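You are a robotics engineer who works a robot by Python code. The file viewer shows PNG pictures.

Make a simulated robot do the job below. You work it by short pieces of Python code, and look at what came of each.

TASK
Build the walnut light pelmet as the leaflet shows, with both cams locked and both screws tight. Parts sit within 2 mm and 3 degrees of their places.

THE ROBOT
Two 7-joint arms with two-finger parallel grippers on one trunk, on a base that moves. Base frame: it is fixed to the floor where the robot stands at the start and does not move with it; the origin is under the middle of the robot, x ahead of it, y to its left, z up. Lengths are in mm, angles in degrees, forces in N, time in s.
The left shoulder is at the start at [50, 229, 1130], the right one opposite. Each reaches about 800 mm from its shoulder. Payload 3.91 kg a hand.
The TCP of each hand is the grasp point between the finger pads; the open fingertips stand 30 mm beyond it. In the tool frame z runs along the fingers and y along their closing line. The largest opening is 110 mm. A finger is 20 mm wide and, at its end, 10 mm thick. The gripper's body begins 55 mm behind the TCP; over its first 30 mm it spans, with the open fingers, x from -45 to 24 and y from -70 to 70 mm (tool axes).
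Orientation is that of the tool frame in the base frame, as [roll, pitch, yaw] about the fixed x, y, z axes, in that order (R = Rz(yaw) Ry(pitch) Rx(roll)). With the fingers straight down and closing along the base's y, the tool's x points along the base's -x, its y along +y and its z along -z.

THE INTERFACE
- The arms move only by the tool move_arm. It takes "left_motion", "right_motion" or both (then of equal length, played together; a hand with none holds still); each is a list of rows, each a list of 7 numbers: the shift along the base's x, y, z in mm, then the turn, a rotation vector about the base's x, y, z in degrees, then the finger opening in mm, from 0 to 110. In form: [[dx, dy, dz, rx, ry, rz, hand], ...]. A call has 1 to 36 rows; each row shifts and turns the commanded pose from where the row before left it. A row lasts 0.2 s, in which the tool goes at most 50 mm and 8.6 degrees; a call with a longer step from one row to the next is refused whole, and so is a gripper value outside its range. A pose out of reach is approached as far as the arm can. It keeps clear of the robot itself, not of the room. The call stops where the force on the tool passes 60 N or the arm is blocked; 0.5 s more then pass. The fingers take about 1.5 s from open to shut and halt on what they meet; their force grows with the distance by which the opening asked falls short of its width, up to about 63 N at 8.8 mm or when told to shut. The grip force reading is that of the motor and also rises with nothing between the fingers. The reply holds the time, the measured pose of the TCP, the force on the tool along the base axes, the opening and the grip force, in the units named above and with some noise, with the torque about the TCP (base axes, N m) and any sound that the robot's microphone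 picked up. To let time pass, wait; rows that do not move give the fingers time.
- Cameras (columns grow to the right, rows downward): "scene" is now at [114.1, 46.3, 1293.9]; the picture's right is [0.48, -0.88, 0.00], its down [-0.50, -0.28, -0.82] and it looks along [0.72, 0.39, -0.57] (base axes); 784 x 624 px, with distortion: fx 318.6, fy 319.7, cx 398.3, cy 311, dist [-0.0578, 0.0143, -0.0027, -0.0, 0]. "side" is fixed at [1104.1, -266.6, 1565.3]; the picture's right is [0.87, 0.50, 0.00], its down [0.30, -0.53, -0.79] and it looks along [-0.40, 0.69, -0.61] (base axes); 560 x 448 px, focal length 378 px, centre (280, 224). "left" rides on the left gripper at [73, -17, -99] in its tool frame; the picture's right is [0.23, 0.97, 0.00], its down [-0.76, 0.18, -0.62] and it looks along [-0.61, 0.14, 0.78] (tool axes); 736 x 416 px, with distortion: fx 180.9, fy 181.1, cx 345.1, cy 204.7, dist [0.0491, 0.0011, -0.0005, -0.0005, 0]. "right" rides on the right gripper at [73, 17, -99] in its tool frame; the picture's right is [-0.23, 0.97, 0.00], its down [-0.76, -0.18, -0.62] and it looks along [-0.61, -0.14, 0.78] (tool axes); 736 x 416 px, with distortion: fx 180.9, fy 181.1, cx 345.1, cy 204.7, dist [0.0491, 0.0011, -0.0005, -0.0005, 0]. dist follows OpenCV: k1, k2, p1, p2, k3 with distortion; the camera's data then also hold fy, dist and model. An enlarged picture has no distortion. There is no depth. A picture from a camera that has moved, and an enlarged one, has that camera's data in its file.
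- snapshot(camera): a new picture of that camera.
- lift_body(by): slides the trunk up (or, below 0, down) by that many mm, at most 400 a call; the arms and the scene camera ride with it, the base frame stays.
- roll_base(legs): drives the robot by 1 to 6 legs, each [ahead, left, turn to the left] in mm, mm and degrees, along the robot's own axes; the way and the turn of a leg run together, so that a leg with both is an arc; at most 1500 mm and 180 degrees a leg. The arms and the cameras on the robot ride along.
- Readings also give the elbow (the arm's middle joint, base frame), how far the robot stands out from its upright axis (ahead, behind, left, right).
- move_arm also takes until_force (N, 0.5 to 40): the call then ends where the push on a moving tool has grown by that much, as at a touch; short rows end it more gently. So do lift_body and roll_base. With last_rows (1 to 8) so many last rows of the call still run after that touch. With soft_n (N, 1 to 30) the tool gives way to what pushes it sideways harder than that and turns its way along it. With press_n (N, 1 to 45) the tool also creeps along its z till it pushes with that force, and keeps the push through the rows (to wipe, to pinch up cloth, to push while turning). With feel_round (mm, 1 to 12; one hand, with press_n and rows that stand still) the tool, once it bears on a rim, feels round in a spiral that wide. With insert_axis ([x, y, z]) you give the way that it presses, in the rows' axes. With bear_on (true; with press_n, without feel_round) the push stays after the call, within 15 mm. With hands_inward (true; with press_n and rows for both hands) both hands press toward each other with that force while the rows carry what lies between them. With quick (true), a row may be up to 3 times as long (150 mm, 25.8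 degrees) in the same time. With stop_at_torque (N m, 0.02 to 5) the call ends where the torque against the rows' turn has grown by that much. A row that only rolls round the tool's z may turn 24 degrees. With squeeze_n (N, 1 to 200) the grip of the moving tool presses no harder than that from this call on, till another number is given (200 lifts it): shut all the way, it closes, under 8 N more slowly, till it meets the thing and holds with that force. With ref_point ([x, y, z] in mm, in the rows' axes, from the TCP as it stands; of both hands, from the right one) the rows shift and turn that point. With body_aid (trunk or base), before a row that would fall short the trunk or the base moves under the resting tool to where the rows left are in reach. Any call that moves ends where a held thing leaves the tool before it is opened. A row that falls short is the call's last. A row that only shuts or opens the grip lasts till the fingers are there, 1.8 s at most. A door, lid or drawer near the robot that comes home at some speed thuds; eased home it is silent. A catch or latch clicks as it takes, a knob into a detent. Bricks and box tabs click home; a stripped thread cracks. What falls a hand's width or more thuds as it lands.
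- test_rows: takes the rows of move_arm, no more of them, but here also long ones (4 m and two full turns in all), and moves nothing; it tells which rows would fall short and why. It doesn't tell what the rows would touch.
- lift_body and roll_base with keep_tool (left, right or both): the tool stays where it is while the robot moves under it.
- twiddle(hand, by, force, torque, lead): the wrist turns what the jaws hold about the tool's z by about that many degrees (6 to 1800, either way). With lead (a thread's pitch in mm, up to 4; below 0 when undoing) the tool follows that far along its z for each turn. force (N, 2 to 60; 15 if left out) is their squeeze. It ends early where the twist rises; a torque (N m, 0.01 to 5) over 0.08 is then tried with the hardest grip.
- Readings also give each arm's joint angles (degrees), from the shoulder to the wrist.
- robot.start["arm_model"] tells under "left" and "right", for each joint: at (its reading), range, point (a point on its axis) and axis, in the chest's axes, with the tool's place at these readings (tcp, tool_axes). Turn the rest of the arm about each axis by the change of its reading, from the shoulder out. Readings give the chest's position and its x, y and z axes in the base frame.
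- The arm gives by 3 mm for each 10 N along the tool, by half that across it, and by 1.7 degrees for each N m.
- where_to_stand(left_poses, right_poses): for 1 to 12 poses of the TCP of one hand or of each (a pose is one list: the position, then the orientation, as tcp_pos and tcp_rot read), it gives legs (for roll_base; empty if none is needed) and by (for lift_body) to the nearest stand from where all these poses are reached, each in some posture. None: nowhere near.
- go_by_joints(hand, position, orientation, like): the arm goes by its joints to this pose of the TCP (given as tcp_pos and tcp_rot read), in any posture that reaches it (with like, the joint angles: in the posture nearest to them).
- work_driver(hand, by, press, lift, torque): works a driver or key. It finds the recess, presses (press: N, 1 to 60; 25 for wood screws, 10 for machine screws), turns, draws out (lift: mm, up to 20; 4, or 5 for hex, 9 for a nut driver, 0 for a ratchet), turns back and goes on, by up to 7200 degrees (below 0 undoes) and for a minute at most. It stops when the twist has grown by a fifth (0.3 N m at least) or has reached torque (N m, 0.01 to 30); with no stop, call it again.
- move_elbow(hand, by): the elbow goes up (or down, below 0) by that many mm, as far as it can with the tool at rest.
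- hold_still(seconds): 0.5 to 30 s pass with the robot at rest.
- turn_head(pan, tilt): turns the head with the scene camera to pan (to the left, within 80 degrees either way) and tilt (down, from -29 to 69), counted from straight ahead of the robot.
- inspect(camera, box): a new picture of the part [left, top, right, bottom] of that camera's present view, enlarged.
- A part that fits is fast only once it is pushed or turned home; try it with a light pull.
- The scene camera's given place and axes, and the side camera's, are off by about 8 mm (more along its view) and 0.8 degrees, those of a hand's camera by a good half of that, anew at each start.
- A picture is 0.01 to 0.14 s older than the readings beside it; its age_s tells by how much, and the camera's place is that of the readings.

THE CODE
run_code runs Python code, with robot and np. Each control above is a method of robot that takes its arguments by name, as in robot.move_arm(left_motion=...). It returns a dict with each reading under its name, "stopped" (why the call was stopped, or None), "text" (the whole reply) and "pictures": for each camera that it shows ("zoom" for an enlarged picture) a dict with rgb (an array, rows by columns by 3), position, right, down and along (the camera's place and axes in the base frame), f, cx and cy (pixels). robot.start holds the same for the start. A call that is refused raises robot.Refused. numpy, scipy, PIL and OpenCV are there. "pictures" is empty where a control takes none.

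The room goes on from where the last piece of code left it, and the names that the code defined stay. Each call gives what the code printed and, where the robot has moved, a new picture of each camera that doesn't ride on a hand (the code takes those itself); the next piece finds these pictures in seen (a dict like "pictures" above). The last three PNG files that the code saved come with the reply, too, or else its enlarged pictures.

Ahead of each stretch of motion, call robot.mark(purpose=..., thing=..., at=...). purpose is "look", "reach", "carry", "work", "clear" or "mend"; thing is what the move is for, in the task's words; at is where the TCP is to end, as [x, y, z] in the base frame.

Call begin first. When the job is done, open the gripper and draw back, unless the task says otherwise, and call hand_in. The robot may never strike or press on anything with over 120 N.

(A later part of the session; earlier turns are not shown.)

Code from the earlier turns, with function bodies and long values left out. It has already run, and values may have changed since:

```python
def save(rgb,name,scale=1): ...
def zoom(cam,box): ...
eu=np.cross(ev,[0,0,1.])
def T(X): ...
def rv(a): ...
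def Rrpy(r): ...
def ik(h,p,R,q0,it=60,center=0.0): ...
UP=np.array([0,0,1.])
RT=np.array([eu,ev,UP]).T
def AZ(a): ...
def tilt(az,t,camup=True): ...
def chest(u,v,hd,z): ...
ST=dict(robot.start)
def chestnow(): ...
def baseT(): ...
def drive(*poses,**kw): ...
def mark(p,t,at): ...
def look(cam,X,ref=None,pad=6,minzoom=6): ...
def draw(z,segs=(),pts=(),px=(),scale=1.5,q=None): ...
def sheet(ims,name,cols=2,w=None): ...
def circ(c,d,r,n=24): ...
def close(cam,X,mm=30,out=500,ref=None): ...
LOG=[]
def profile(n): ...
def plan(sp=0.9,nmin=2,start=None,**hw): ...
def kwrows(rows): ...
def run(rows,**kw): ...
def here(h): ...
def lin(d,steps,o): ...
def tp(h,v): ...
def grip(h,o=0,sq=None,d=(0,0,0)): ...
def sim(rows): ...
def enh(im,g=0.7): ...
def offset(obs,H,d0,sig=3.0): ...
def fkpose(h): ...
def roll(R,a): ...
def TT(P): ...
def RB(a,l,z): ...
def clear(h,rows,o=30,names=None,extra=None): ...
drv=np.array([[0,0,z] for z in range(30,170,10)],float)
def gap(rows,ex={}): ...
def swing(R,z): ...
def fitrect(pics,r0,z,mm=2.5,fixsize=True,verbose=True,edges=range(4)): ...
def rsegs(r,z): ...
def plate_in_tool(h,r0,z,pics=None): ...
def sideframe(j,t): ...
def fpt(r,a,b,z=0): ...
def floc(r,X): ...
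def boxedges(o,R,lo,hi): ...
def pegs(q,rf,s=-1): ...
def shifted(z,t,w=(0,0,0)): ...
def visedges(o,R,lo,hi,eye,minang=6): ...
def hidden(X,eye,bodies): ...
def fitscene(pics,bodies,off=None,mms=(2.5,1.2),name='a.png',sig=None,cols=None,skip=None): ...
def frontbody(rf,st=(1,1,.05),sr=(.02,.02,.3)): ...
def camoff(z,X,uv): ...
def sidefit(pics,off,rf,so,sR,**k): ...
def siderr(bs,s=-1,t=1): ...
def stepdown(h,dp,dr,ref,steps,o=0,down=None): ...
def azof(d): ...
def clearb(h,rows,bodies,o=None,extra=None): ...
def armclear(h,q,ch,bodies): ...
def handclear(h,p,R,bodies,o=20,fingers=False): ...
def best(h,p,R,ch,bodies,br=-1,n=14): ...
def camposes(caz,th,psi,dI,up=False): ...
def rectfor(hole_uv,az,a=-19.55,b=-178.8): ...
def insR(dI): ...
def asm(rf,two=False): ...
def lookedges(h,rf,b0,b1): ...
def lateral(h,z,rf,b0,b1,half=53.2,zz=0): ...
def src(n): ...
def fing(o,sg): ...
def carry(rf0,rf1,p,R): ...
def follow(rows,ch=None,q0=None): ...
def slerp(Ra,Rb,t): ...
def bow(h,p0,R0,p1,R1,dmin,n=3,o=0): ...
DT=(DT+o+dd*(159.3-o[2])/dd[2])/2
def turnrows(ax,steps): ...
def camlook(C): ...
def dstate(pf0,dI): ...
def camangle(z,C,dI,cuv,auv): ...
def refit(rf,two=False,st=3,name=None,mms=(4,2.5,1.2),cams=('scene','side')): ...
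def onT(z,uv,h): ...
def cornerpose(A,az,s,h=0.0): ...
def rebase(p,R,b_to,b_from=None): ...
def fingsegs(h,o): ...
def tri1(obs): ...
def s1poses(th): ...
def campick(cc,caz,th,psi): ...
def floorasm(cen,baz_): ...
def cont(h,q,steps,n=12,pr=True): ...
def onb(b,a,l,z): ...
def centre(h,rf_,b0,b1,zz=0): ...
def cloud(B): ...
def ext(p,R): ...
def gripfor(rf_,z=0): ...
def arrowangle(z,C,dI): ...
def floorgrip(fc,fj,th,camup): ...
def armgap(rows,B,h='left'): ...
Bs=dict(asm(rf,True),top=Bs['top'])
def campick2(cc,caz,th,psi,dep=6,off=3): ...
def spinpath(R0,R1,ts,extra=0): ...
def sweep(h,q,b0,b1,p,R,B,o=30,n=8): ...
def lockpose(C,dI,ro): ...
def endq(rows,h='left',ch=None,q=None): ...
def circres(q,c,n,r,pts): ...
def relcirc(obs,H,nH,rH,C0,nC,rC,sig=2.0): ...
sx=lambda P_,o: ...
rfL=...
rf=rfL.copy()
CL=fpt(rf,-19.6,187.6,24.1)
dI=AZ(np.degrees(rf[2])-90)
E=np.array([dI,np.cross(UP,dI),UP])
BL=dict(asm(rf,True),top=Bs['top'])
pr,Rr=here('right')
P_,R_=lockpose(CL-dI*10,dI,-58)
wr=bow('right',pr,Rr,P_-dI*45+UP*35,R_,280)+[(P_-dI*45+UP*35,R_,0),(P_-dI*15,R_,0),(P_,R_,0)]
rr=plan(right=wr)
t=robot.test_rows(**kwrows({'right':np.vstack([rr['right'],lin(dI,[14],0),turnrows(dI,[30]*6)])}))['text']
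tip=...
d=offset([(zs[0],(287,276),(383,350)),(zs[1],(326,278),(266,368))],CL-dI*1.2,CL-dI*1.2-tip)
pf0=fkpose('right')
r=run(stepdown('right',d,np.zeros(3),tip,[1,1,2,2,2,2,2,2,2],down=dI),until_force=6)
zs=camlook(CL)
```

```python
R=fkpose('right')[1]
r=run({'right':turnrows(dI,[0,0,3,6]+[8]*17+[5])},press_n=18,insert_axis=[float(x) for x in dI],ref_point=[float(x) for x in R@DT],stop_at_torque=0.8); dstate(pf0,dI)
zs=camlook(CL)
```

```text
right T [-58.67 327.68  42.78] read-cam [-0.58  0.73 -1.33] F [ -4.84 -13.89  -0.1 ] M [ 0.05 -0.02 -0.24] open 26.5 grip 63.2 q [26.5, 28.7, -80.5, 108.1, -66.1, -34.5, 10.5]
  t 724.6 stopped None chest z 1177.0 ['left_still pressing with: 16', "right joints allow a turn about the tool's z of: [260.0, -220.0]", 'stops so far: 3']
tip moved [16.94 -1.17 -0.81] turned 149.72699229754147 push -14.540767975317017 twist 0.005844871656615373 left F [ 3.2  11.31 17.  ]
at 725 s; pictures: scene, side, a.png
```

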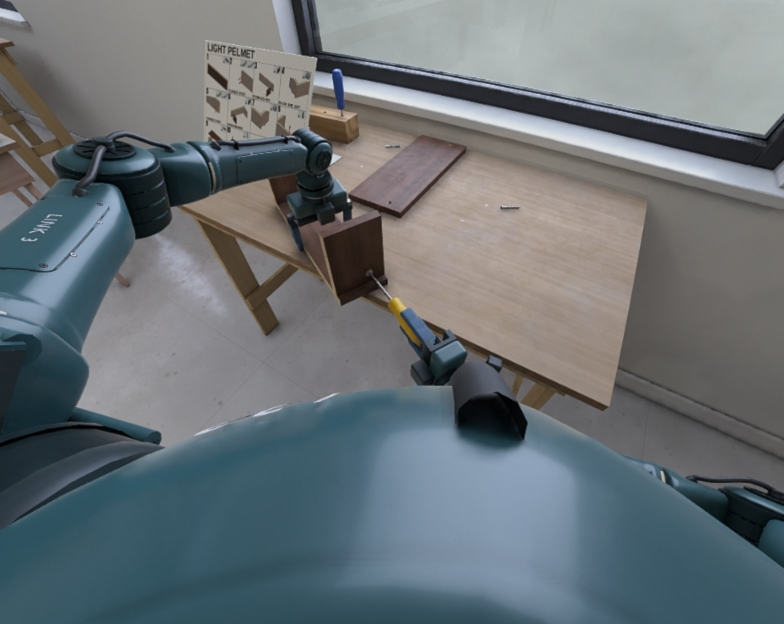

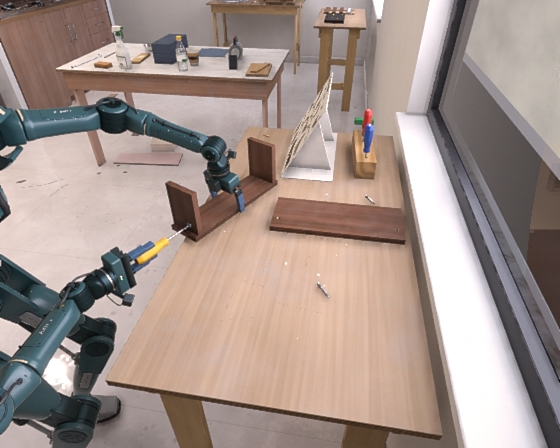

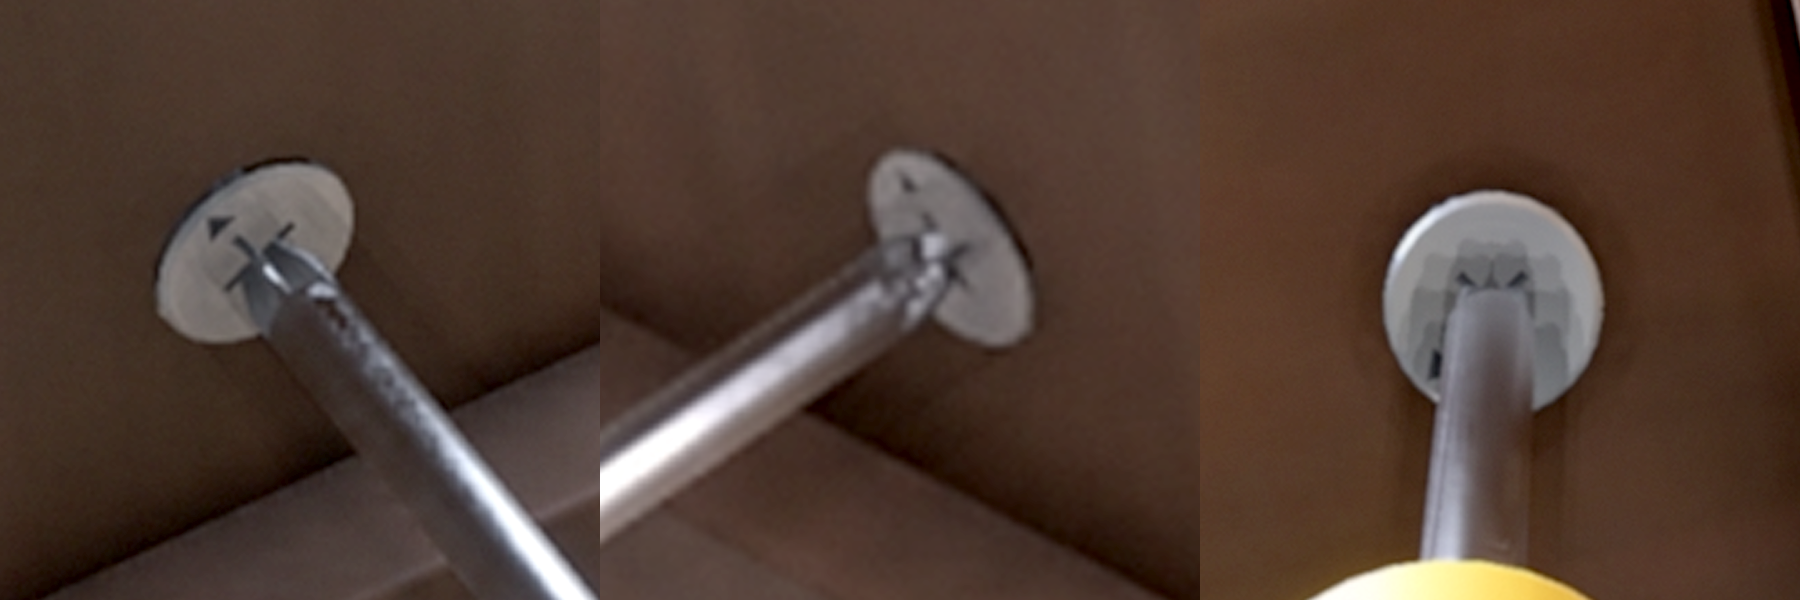

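```python
R=fkpose('right')[1]
r=run({'right':turnrows(dI,[0,0,0,2,3,3,3,3,3,3,3,2,2,2,0,0])},press_n=37,insert_axis=[float(x) for x in dI],ref_point=[float(x) for x in R@DT],stop_at_torque=1.4); dstate(pf0,dI)
zs=camlook(CL+dI*8)
```

```text
right T [-55.81 336.12  42.6 ] read-cam [ 0.11 -0.49 -0.74] F [-15.04 -33.32  -0.1 ] M [-0.46 -0.92 -0.3 ] open 26.5 grip 63.3 q [20.7, 25.9, -72.8, 106.7, -64.8, -28.4, 31.5]
  t 728.9 stopped None chest z 1176.6 ['left_mean force: [1.06, 27.98, 15.85]', 'left_still pressing with: 16', 'right_mean force: [-2.46, -36.43, -0.89]', "right joints allow a turn about the tool's z of: [210.0, -250.0]", 'stops so far: 3']
tip moved [25.1   0.58 -1.94] turned 176.61568548008964 push -36.483550597811266 twist -1.0246966158112467 left F [13.35 25.07 15.7 ]
at 729 s; pictures: scene, side, a.png
```

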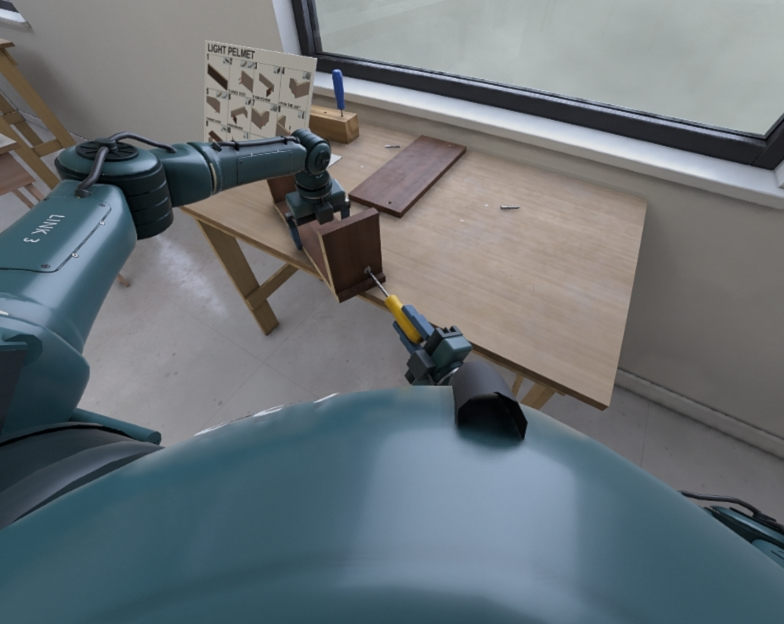

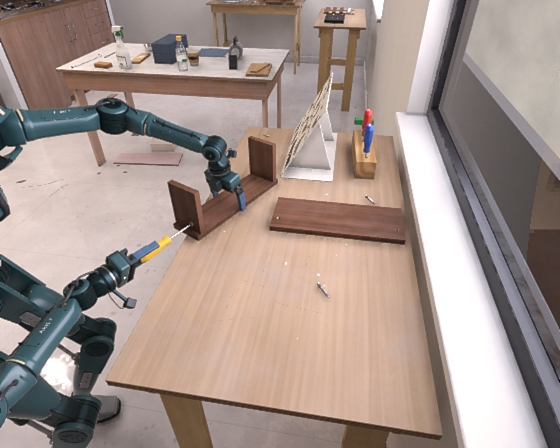

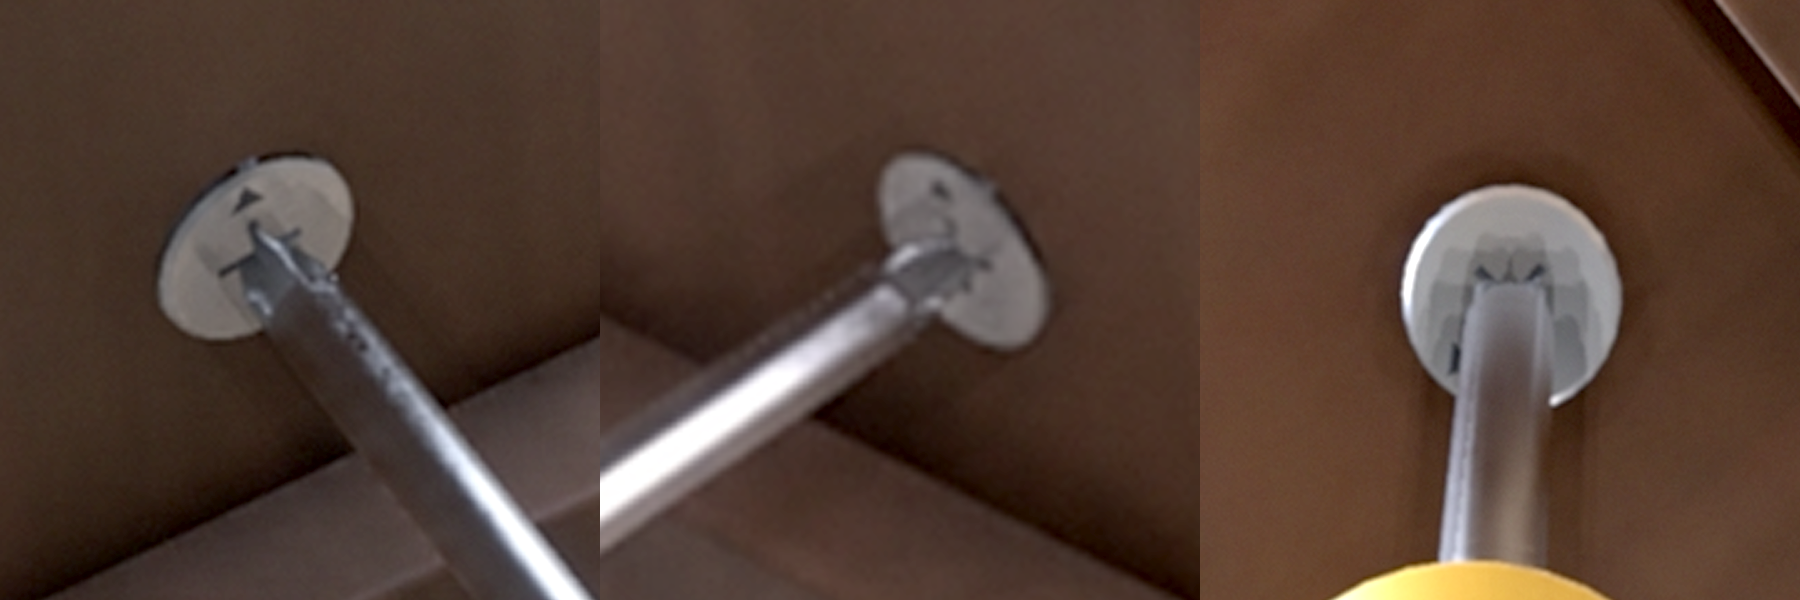

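```python
R=fkpose('right')[1]
r=run({'right':turnrows(dI,[1.5,2,2,0,0])},press_n=38,insert_axis=[float(x) for x in dI],ref_point=[float(x) for x in R@DT],stop_at_torque=0.5); dstate(pf0,dI)
zs=camlook(CL+dI*10)
```

```text
right T [-54.04 336.93  40.94] read-cam [-0.46 -1.23  0.72] F [-18.24 -34.65   0.1 ] M [-0.53 -1.16 -0.19] open 26.5 grip 63.3 q [19.3, 25.5, -70.9, 106.3, -65.6, -26.4, 36.2]
  t 730.5 stopped None chest z 1176.6 ['left_mean force: [1.81, 28.83, 14.49]', 'left_still pressing with: 16', 'right_mean force: [-3.21, -37.36, -0.56]', "right joints allow a turn about the tool's z of: [200.0, -260.0]", 'stops so far: 3']
tip moved [25.91  0.81 -1.85] turned -178.45305504234287 push -39.15933976299031 twist -1.270644665309879 left F [12.61 25.36 14.3 ]
at 731 s; pictures: scene, side, a.png
```

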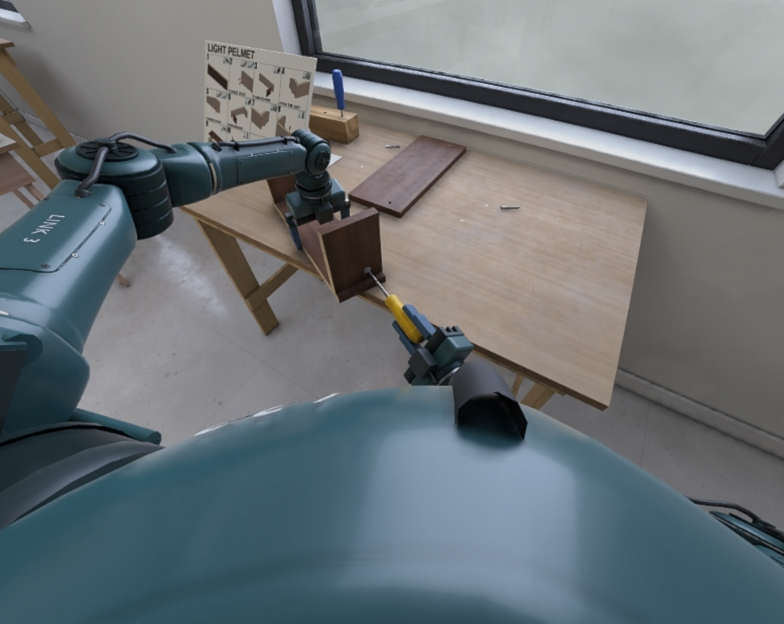

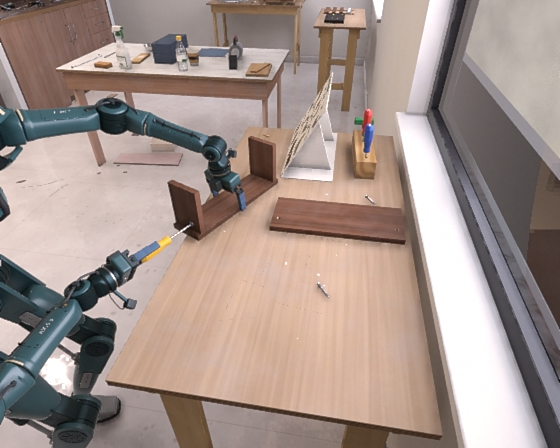

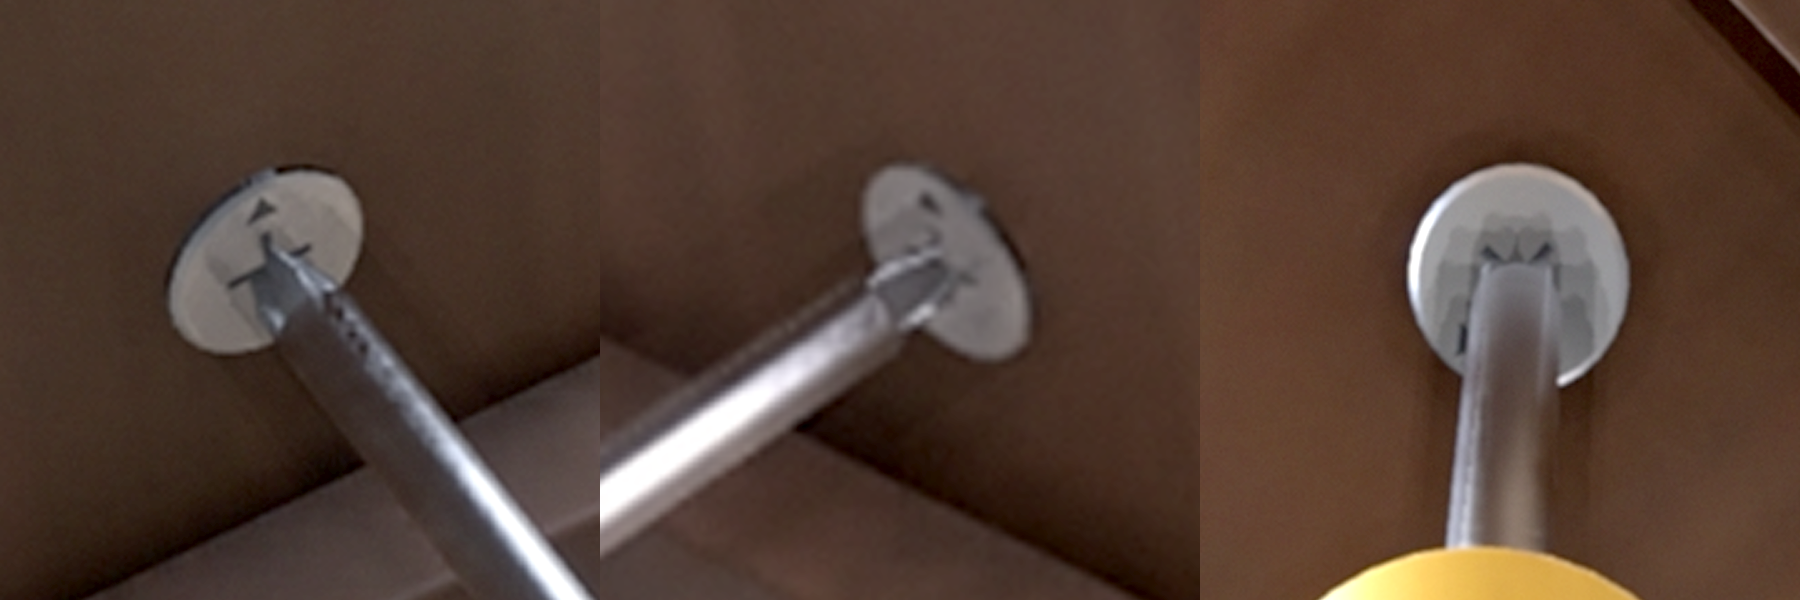

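```python
mark('clear','second cam',here('right')[0]-dI*45)
rr=lin(-dI,[4,8,12,15,14,7],0); rr[0,3:6]=-dI*1.8
r=run({'right':rr})
zs=camlook(CL+dI*2)
import glob,os
print(sorted([(os.path.basename(f)) for f in glob.glob('/workdir/runs/start0/*')])[:80])
```

```text
right T [-77.12 295.48  45.36] read-cam [ 1.06 -0.23 -0.01] F [ 0.18  0.47 -0.4 ] M [-0.04  0.04  0.01] open 26.5 grip 62.9 q [13.5, 32.6, -69.5, 114.2, -70.3, -26.1, 39.5]
  t 732.2 stopped None chest z 1176.3 ['left_still pressing with: 16', "right joints allow a turn about the tool's z of: [250.0, -250.0]", 'stops so far: 3']
['a.png', 'b.png', 'c.png', 'now.json', 'pics', 'printed.txt']
at 732 s; pictures: scene, side, a.png
```

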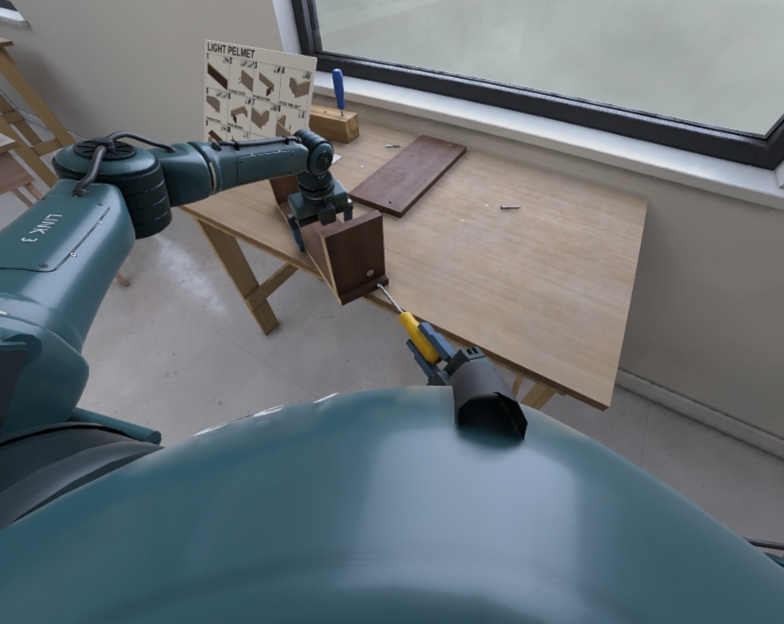

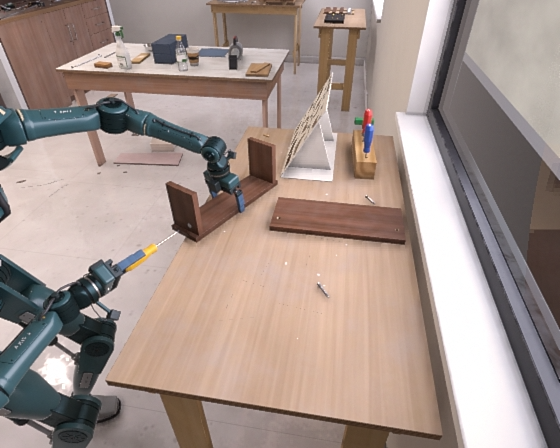

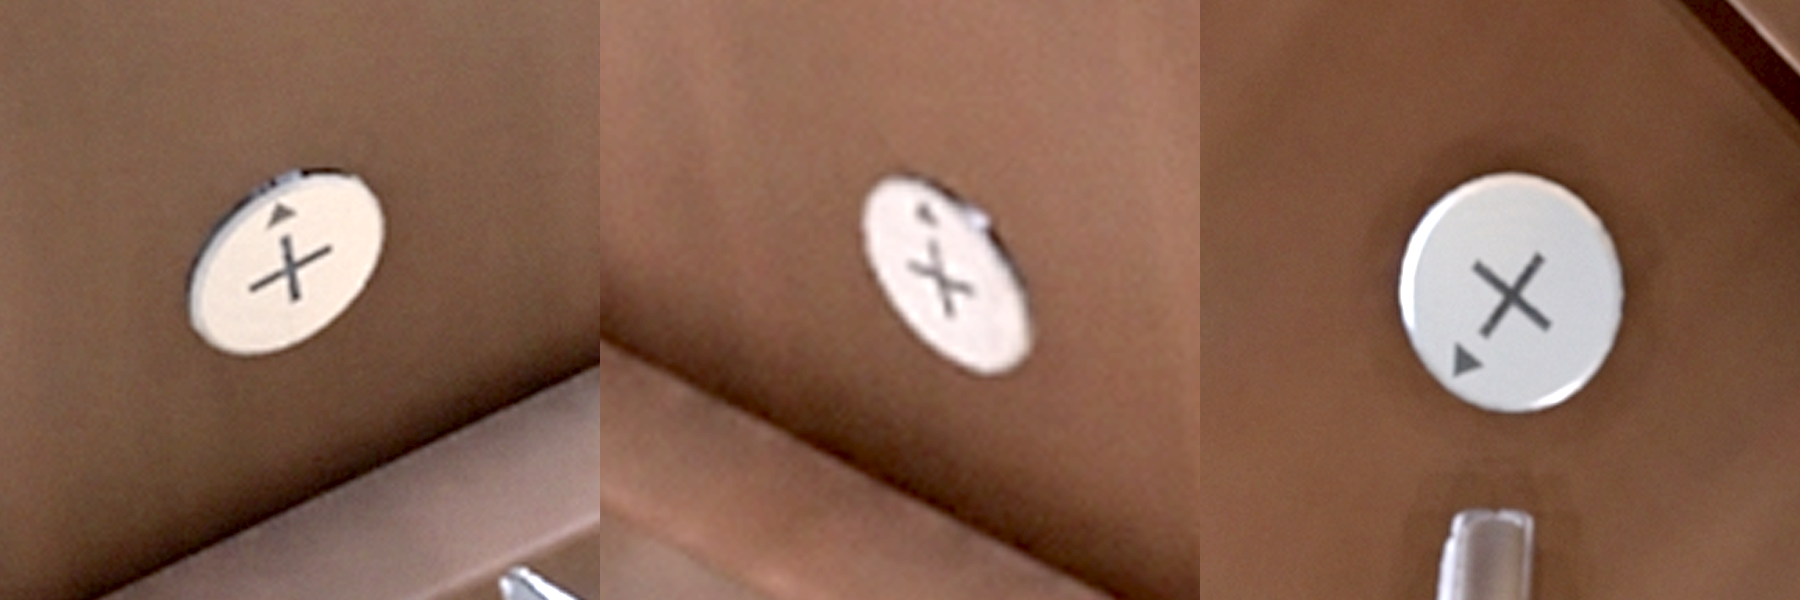

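```python
print(camangle(zs[2],CL+dI*1,dI,(312,296),(255,375)))
z1=zoom('scene',[195,30,325,135]); z2=zoom('side',[335,95,400,180])
sheet([z1['rgb'],z2['rgb']],'a.png',2)
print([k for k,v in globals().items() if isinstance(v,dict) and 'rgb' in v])
```

```text
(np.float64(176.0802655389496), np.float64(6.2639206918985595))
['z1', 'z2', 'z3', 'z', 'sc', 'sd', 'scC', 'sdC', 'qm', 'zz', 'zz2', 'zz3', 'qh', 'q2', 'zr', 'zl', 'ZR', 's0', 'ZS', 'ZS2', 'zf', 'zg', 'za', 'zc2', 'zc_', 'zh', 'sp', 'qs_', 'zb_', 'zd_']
at 732 s; pictures: a.png
```

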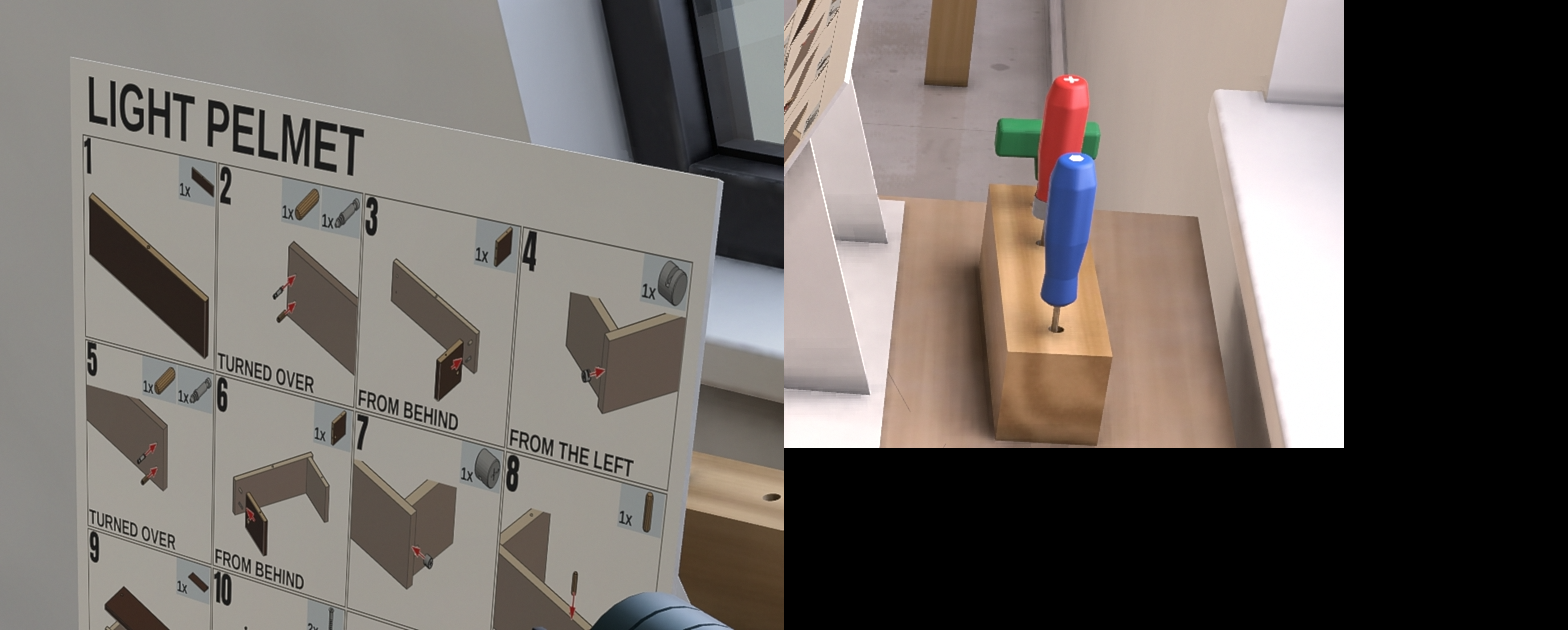

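```python
prev=None
for i,l in enumerate(LOG):
    o=l['right_opening']
    if prev is not None and abs(o-prev)>1.5 and 20<o<45:
        R_=Rrpy(l['right_tcp_rot']); print(i,l['t'],o,l['right_finger_force'],T(np.array(l['right_tcp_pos'])),'x az',round(azof(R_[:,0]),1),'z',RT.T@R_[:,2],l['chest position'][2])
    prev=o
print(max(l['chest position'][2] for l in LOG),min(l['chest position'][2] for l in LOG))
print([k for k in robot.start.keys()])
print(robot.start['text'][:3000] if 'text' in robot.start else '')
```

```text
26 95.9 42.0 0.1 [525.98 982.42 168.05] x az 3.2 z [ 0. -0. -1.] 1256.3
27 96.5 36.2 0.1 [527.01 982.03 168.35] x az 3.2 z [ 0. -0. -1.] 1256.3
28 97.2 30.8 63.0 [526.44 982.78 168.25] x az 3.0 z [-0.  0. -1.] 1256.3
42 238.0 26.5 63.2 [186.06 103.14 400.95] x az 42.2 z [ 0.74  0.2  -0.65] 1255.3
1258.3 780.4
['stopped', 'text', 't', 'left_tcp_pos', 'left_tcp_rot', 'left_ft_force', 'left_wrist_torque', 'left_opening', 'left_finger_force', 'left_joint angles', 'left_elbow', 'right_tcp_pos', 'right_tcp_rot', 'right_ft_force', 'right_wrist_torque', 'right_opening', 'right_finger_force', 'right_joint angles', 'right_elbow', 'trunk travel left (down, up)', 'robot x, y, heading', 'stands out', 'chest position', 'chest axes', 'head pan, tilt', 'pictures', 'arm_model']
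t: 0.0
left_tcp_pos: [397.7, 409.8, 1095.2]
left_tcp_rot: [179.9, 0.0, -179.8]
left_ft_force: [-0.2, 0.8, -0.3]
left_wrist_torque: [0.01, 0.0, 0.03]
left_opening: 110.0
left_finger_force: 0.1
left_joint angles: [-17.2, 117.4, 25.9, 100.3, 116.8, -91.4, 20.9]
left_elbow: [111.9, 502.2, 1268.5]
right_tcp_pos: [450.4, 6.6, 1107.5]
right_tcp_rot: [-180.0, 0.0, -180.0]
right_ft_force: [-0.1, 0.2, 0.6]
right_wrist_torque: [-0.03, 0.01, -0.01]
right_opening: 110.2
right_finger_force: 0.0
right_joint angles: [103.8, 9.7, -77.4, 79.9, -78.7, 106.8, -106.7]
right_elbow: [348.5, -261.7, 1206.7]
trunk travel left (down, up): [-350.0, 153.0]
robot x, y, heading: [1.2, 0.9, 0.1]
stands out: [495.0, 295.0, 570.0, 326.0]
chest position: [-0.9, -0.0, 1130.2]
chest axes: [[1.0, 0.0, 0.0], [0.0, 1.0, 0.0], [0.0, 0.0, 1.0]]
head pan, tilt: [28.6, 35.1]
at 732 s; pictures: none, as the robot has not moved
```

```python
rf,Bn=refit(rf,True,st=5)
pL,RL=here('left'); BL=dict(asm(rf,True)); ACL=(cloud(BL)-pL)@RL
print('grip in board',Bn['front']['R'].T@(pL-Bn['front']['o']))
pr,Rr=here('right'); b0=baseT(); zc=ST['chest position'][2]
Rw=roll(tilt(15+b0[2],40),40); pw=RB(400,-310,325)
wr=bow('right',pr-dI*20+UP*50,Rr,pw,Rw,280); wr=[(pr-dI*20+UP*50,Rr,0)]+wr+[(pw,Rw,0)]
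rr=plan(right=wr); print(len(rr['right'])); clearb('right',rr,BL,o=27,extra=drv); follow(rr); print(robot.test_rows(**kwrows(rr))['text'])
bF=(-335,235,0); rfF=rf.copy(); rfF[:3]=[243,290,0]
p1,R1=rebase(pL+UP*35,RL,b0,bF); print('after drive',T(p1))
pF,RF=carry(rf,rfF,pL,RL); print('final',T(pF))
q=cont('left',ST['left_joint angles'],[((*b0,zc),pL+UP*35,RL),((*bF,zc),p1,R1),((*bF,zc),(p1+pF+UP*35)/2-eu*30,slerp(R1,RF,0.5)),((*bF,zc),pF+UP*35,RF),((*bF,zc),pF,RF)])
print(armclear('left',q,chest(*bF,zc),asm(rfF,True)))
```

```text
edges 49 rms mm 0.6338902638554119
  front moved [ 1.06  6.74  0.01  0.18 -0.09  0.47] +- [0.4  0.5  0.1  0.08 0.09 0.07]
  side moved [-1.31  8.81 -0.42  0.13  0.17  0.42] +- [0.41 0.93 0.26 0.23 0.13 0.17]
  side2 moved [ 2.64  5.98 -0.28  0.14 -0.07  1.7 ] +- [0.41 0.52 0.2  0.08 0.08 0.12]
  cams [[1.7, -0.0, -0.3], [-0.1, -0.0, 0.3]]
rf [ 84.44 642.49] 152.593003041632
grip in board [-0.25  6.69 13.98]
17
s37 s46 s56 t53 t64 t79 t82 t88 t98 t112 t129 t145 t162 t177 t190 t199 t202
   right [ 14.  33. -70. 116. -68. -27.  37.] 0.0 el [-180. -175.   76.]
   right [ 30.  45. -77. 130. -35. -35.  12.] 0.0 el [-117. -208.  137.]
   right [ 60.  58. -88. 135.   2. -36. -10.] 0.0 el [ -68. -242.  247.]
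   right [  97.   71. -104.  135.   50.  -35.  -51.] 0.0 el [ -93. -285.  346.]
   right [ 117.   81. -102.  133.   83.  -56.  -89.] 0.0 el [-145. -320.  362.]
   right [ 126.   86.  -97.  131.   91.  -75. -107.] 0.0 el [-169. -333.  357.]
   right [ 126.   87.  -96.  130.   91.  -77. -109.] 0.0 el [-170. -333.  357.]
every row is in reach
after drive [284.79 545.1   66.54]
final [242.75 296.74  31.54]
   [  88.   33. -104.   57.   88.  -73. -110.] e0.0 el [-15. 618. 321.]
   [  88.   34. -102.   79.   88.  -68. -157.] e0.0 el [-18. 623. 323.]
   [ 137.   26. -147.   94.   88.  -25. -172.] e309.4 el [-80. 589. 532.]
   [ 142.   14. -147.   94.   97.   -8. -172.] e355.6 el [-86. 528. 566.]
259.57023684067826
at 732 s; pictures: scene, side, 2256_zoom.png, 2258_zoom.png
```

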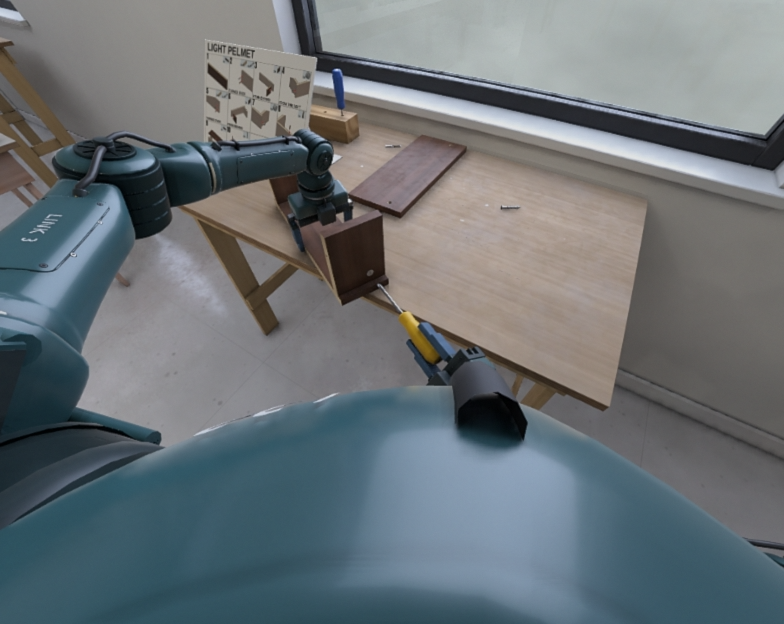

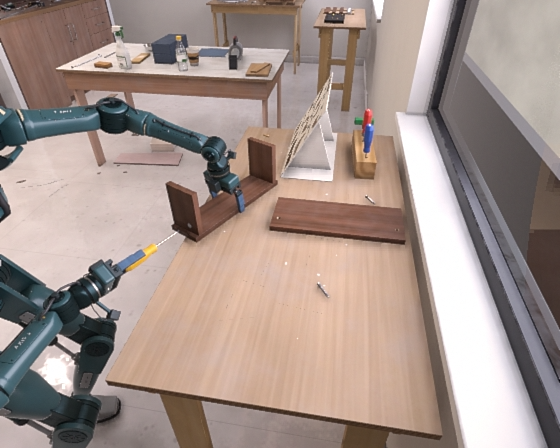

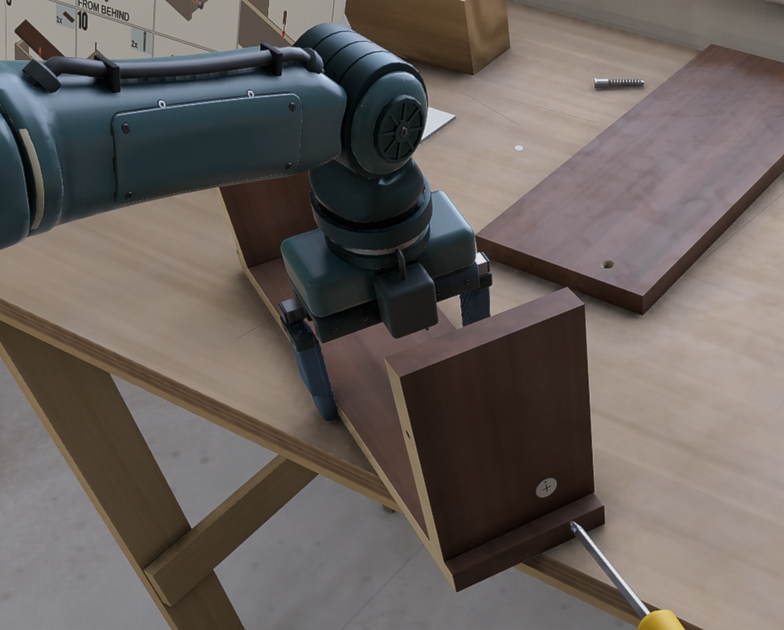

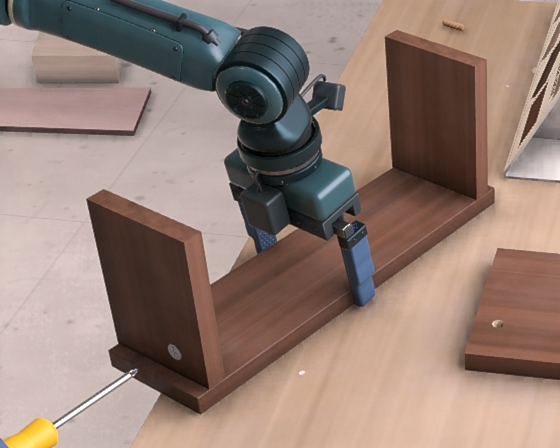

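```python
def flatpath(rf0,rf1,pL,RL,rfg,ts,dang,lift):
    out=[]
    for tp_,ta,tz in ts:
        r_=rf0.copy(); r_[:2]=rf0[:2]*(1-tp_)+rf1[:2]*tp_; r_[2]=rf0[2]+np.radians(dang)*ta
        P_,R_=carry(rfg,r_,pL,RL); out.append((P_+UP*lift*tz,R_,0))
    return out
def heldbodies(P_,R_,pL,RL,B): return {k:dict(b,o=P_+R_@RL.T@(b['o']-pL),R=R_@RL.T@b['R']) for k,b in B.items()}
rf1=rf.copy(); c1,Rz_=rebase(fpt(rf,0,0),np.eye(3),b0,bF); rf1[:2]=T(c1)[:2]; rf1[2]=rf[2]+np.radians(bF[2]-b0[2]); dang=360-np.degrees(rf1[2]); print(rf1[:2],dang)
wl=flatpath(rf1,rfF,pL,RL,rf,[(0.2,0.2,1),(0.4,0.4,1),(0.6,0.6,1),(0.8,0.8,1),(1,1,0.8)],dang,35)
q=np.array(ST['left_joint angles']); ch=chest(*bF,zc); c,Rc=ch
q,e=ik('left',Rc.T@(p1-c),Rc.T@R1,q)
rows=plan(left=wl,start={'left':(p1,R1)}); P_,R_=p1,R1; out=[]
for x in rows['left']:
    P_=P_+x[:3]; R_=rv(x[3:6])@R_; q,e=ik('left',Rc.T@(P_-c),Rc.T@R_,q); X=TT(P_+ACL@R_.T)
    out.append('%d/%d/%d'%(armclear('left',q,ch,heldbodies(P_,R_,pL,RL,BL)),X[:,2].min(),X[:,1].max()))
print(len(out),out,np.round(q),e)
```

```text
[289.41 550.02] 225.3404928927973
34 ['78/35/728', '84/35/731', '93/35/732', '100/35/730', '102/35/724', '102/34/716', '102/35/704', '102/35/696', '102/34/691', '102/35/683', '88/35/672', '72/35/657', '58/35/639', '47/34/619', '41/35/595', '40/35/569', '39/35/541', '39/34/511', '38/35/479', '41/35/447', '52/35/462', '69/34/477', '89/35/491', '102/34/502', '102/34/512', '102/34/518', '102/33/522', '102/32/523', '95/31/521', '85/30/516', '73/29/507', '64/28/498', '58/28/491', '56/28/489'] [  86.   14. -100.   58.  100.  -72.  133.] 0.015571084435306342
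at 732 s; pictures: none, as the robot has not moved
```

```python
n=len(rr['right']); lr=np.zeros((n,7)); lr[-8:,2]=np.diff(profile(8))*39
mark('carry','front board with both end pieces',pF)
r=run({'right':rr['right'],'left':lr})
P_,R_=here('left'); Bh=heldbodies(P_,R_,pL,RL,BL)
segs=[]
for b in Bh.values():
    lo,hi=np.array(b['lo']),np.array(b['hi']); V=lambda i,j,k:b['o']+b['R']@np.array([(lo,hi)[i][0],(lo,hi)[j][1],(lo,hi)[k][2]])
    segs+=[(V(0,j,k),V(1,j,k)) for j in(0,1) for k in(0,1)]+[(V(i,0,k),V(i,1,k)) for i in(0,1) for k in(0,1)]+[(V(i,j,0),V(i,j,1)) for i in(0,1) for j in(0,1)]
z=look('side',P_+ACL@R_.T); save(draw(z,segs=segs),'a.png')
```

```text
right T [ 63.92 -19.06 322.85] read-cam [0.31 0.05 0.3 ] F [ 0.07  0.19 -0.9 ] M [-0.    0.02 -0.01] open 26.5 grip 62.7 q [119.7, 86.9, -89.9, 131.1, 90.1, -76.5, -108.3]
  left T [ 79.94 631.19  59.65] read-cam [-0.73 -0.58  0.51] F [-0.4  -0.49 -8.8 ] M [-0.03  0.06 -0.02] open 106.5 grip 62.9 q [86.4, 32.8, -101.7, 56.3, 87.6, -74.0, -110.7]
  t 736.1 stopped None chest z 1176.5 ["left joints allow a turn about the tool's z of: [60.0, -280.0]", "right joints allow a turn about the tool's z of: [280.0, -60.0]", 'stops so far: 3']
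at 736 s; pictures: scene, side, a.png
```

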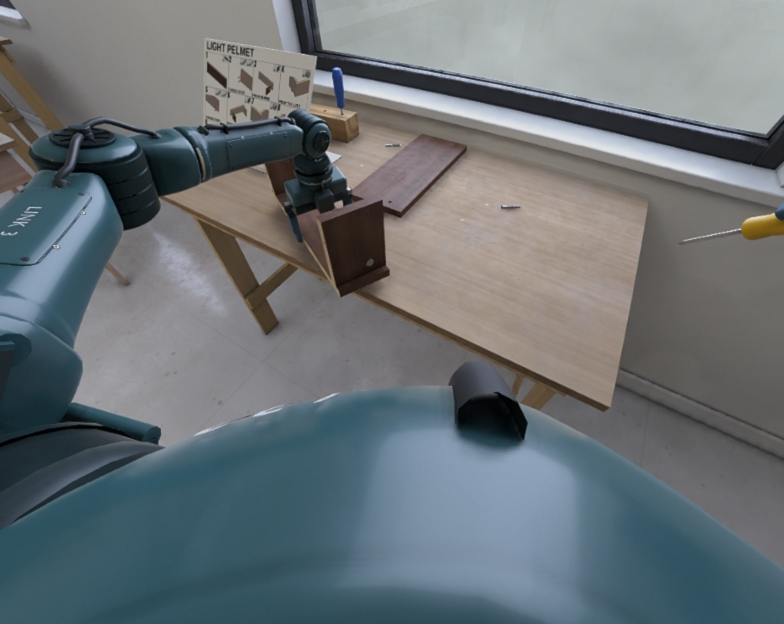

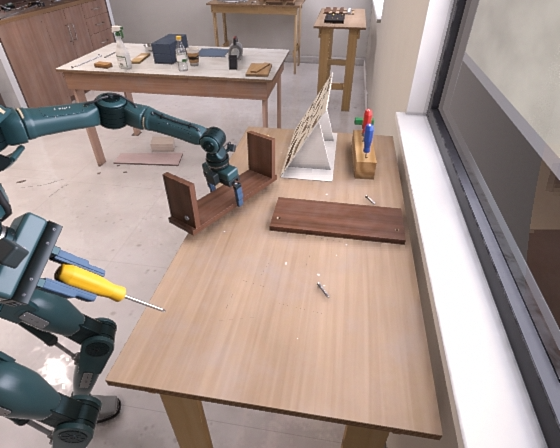

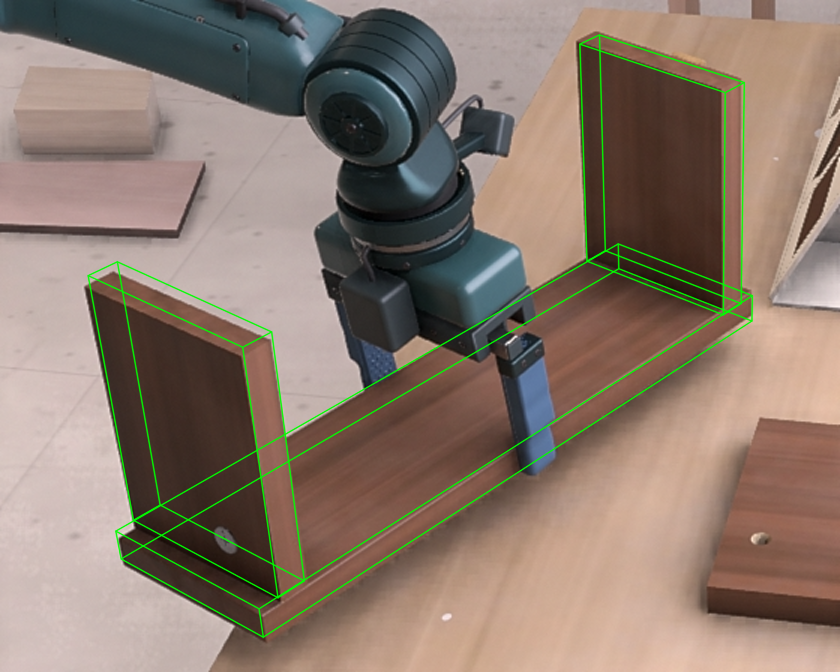

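```python
c2,_=rebase(fpt(rfF,0,0),np.eye(3),bF); rf2_=rf.copy(); rf2_[:2]=T(c2)[:2]; dang=360+b0[2]-bF[2]-np.degrees(rf[2]); print(rf2_[:2],dang)
wl=flatpath(rf,rf2_,pL,RL,rf,[(0.12,0.08,0.9),(0.35,0.28,1),(0.55,0.5,1),(0.8,0.75,1),(1,1,1)],dang,42)
rows=plan(left=wl); q=np.array(ST['left_joint angles']); ch=chestnow(); c,Rc=ch; out=[]
for P_,R_ in sim(rows)['left']:
    q,e=ik('left',Rc.T@(P_-c),Rc.T@R_,q); X=TT(P_+ACL@R_.T)
    out.append('%d/%d/%d/%d'%(armclear('left',q,ch,heldbodies(P_,R_,pL,RL,BL)),X[:,2].min(),np.linalg.norm(X[:,:2]-[225,846],axis=1).min(),X[:,0].min()))
print(len(out),out,np.round(q),e); gap(rows,{'left':ACL,'right':drv}); t=robot.test_rows(**kwrows(rows))['text']; print(t)
```

```text
[120.35 380.81] 225.3404928927973
35 ['76/22/52/-53', '83/26/54/-40', '93/32/59/-16', '101/36/72/7', '102/38/90/32', '102/39/112/19', '102/39/137/-2', '102/40/163/-23', '102/41/189/-41', '102/41/214/-58', '85/41/238/-72', '70/41/259/-84', '56/41/276/-94', '44/42/289/-100', '38/42/299/-103', '36/41/304/-104', '36/42/304/-101', '35/42/301/-95', '35/42/291/-98', '36/42/277/-99', '43/42/262/-97', '58/42/248/-92', '77/42/237/-84', '97/42/229/-73', '102/42/225/-59', '102/42/225/-43', '102/42/231/-24', '102/41/241/-4', '100/42/250/18', '91/42/253/41', '81/42/255/63', '69/42/263/40', '59/42/273/22', '54/42/281/12', '52/42/283/8'] [ 86.  14. -98.  59.  98. -74. 134.] 0.013809333539182237
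gap [422, 410, 394, 382, 375, 370, 357, 344, 336, 333, 334, 340, 349, 362, 376, 391, 405, 402, 396, 389, 371, 342, 313, 284, 256, 231, 209, 192, 179, 173, 172, 167, 158, 152, 151]
every row is in reach
at 736 s; pictures: scene, side
```

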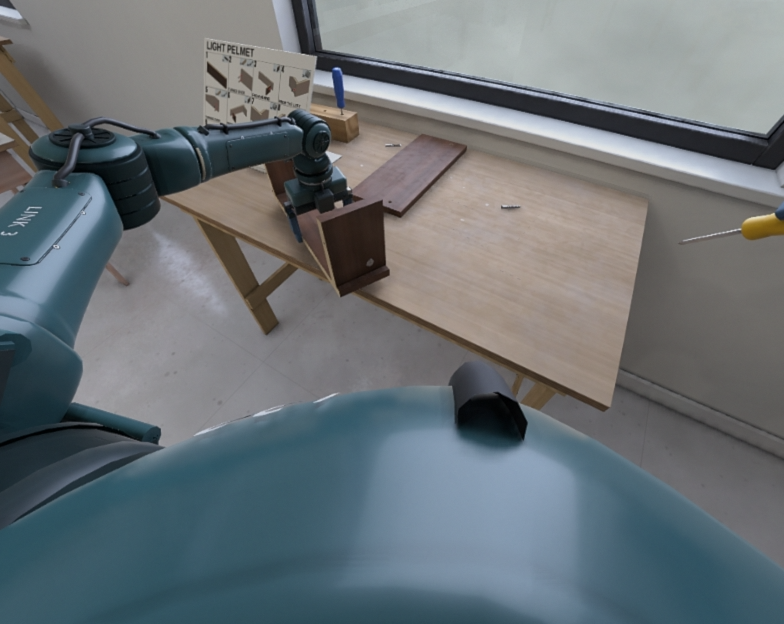

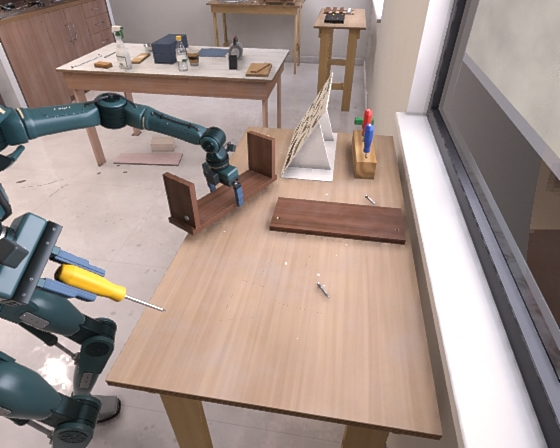

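```python
r=run(rows)
if not r['stopped']:
    r=drive(bF)
    P_,R_=here('left'); Bh=heldbodies(P_,R_,pL,RL,BL); print(T(Bh['front']['o']),azof(Bh['front']['R'][:,0]))
    def boxsegs(B):
        segs=[]
        for b in B.values():
            lo,hi=np.array(b['lo']),np.array(b['hi']); V=lambda i,j,k:b['o']+b['R']@np.array([(lo,hi)[i][0],(lo,hi)[j][1],(lo,hi)[k][2]])
            segs+=[(V(0,j,k),V(1,j,k)) for j in(0,1) for k in(0,1)]+[(V(i,0,k),V(i,1,k)) for i in(0,1) for k in(0,1)]+[(V(i,j,0),V(i,j,1)) for i in(0,1) for j in(0,1)]
        return segs
    sheet([draw(look(c,P_+ACL@R_.T),segs=boxsegs(Bh),scale=1) for c in('scene','side')],'a.png',2)
```

```text
left T [118.54 386.89  73.67] read-cam [-0.72  0.04  0.59] F [ 0.95 -0.05 -8.6 ] M [0.05 0.01 0.02] open 106.5 grip 62.9 q [87.2, 13.8, -100.3, 58.8, 100.9, -72.7, 132.3]
  t 743.6 stopped None chest z 1176.2 ["left joints allow a turn about the tool's z of: [300.0, -40.0]", 'stops so far: 3']
drive [[ 90.  72. -18.]] -> [-336.59  238.6    -0.07] None
[242.64 289.9   59.2 ] -0.20742872621759054
at 745 s; pictures: scene, side, a.png
```

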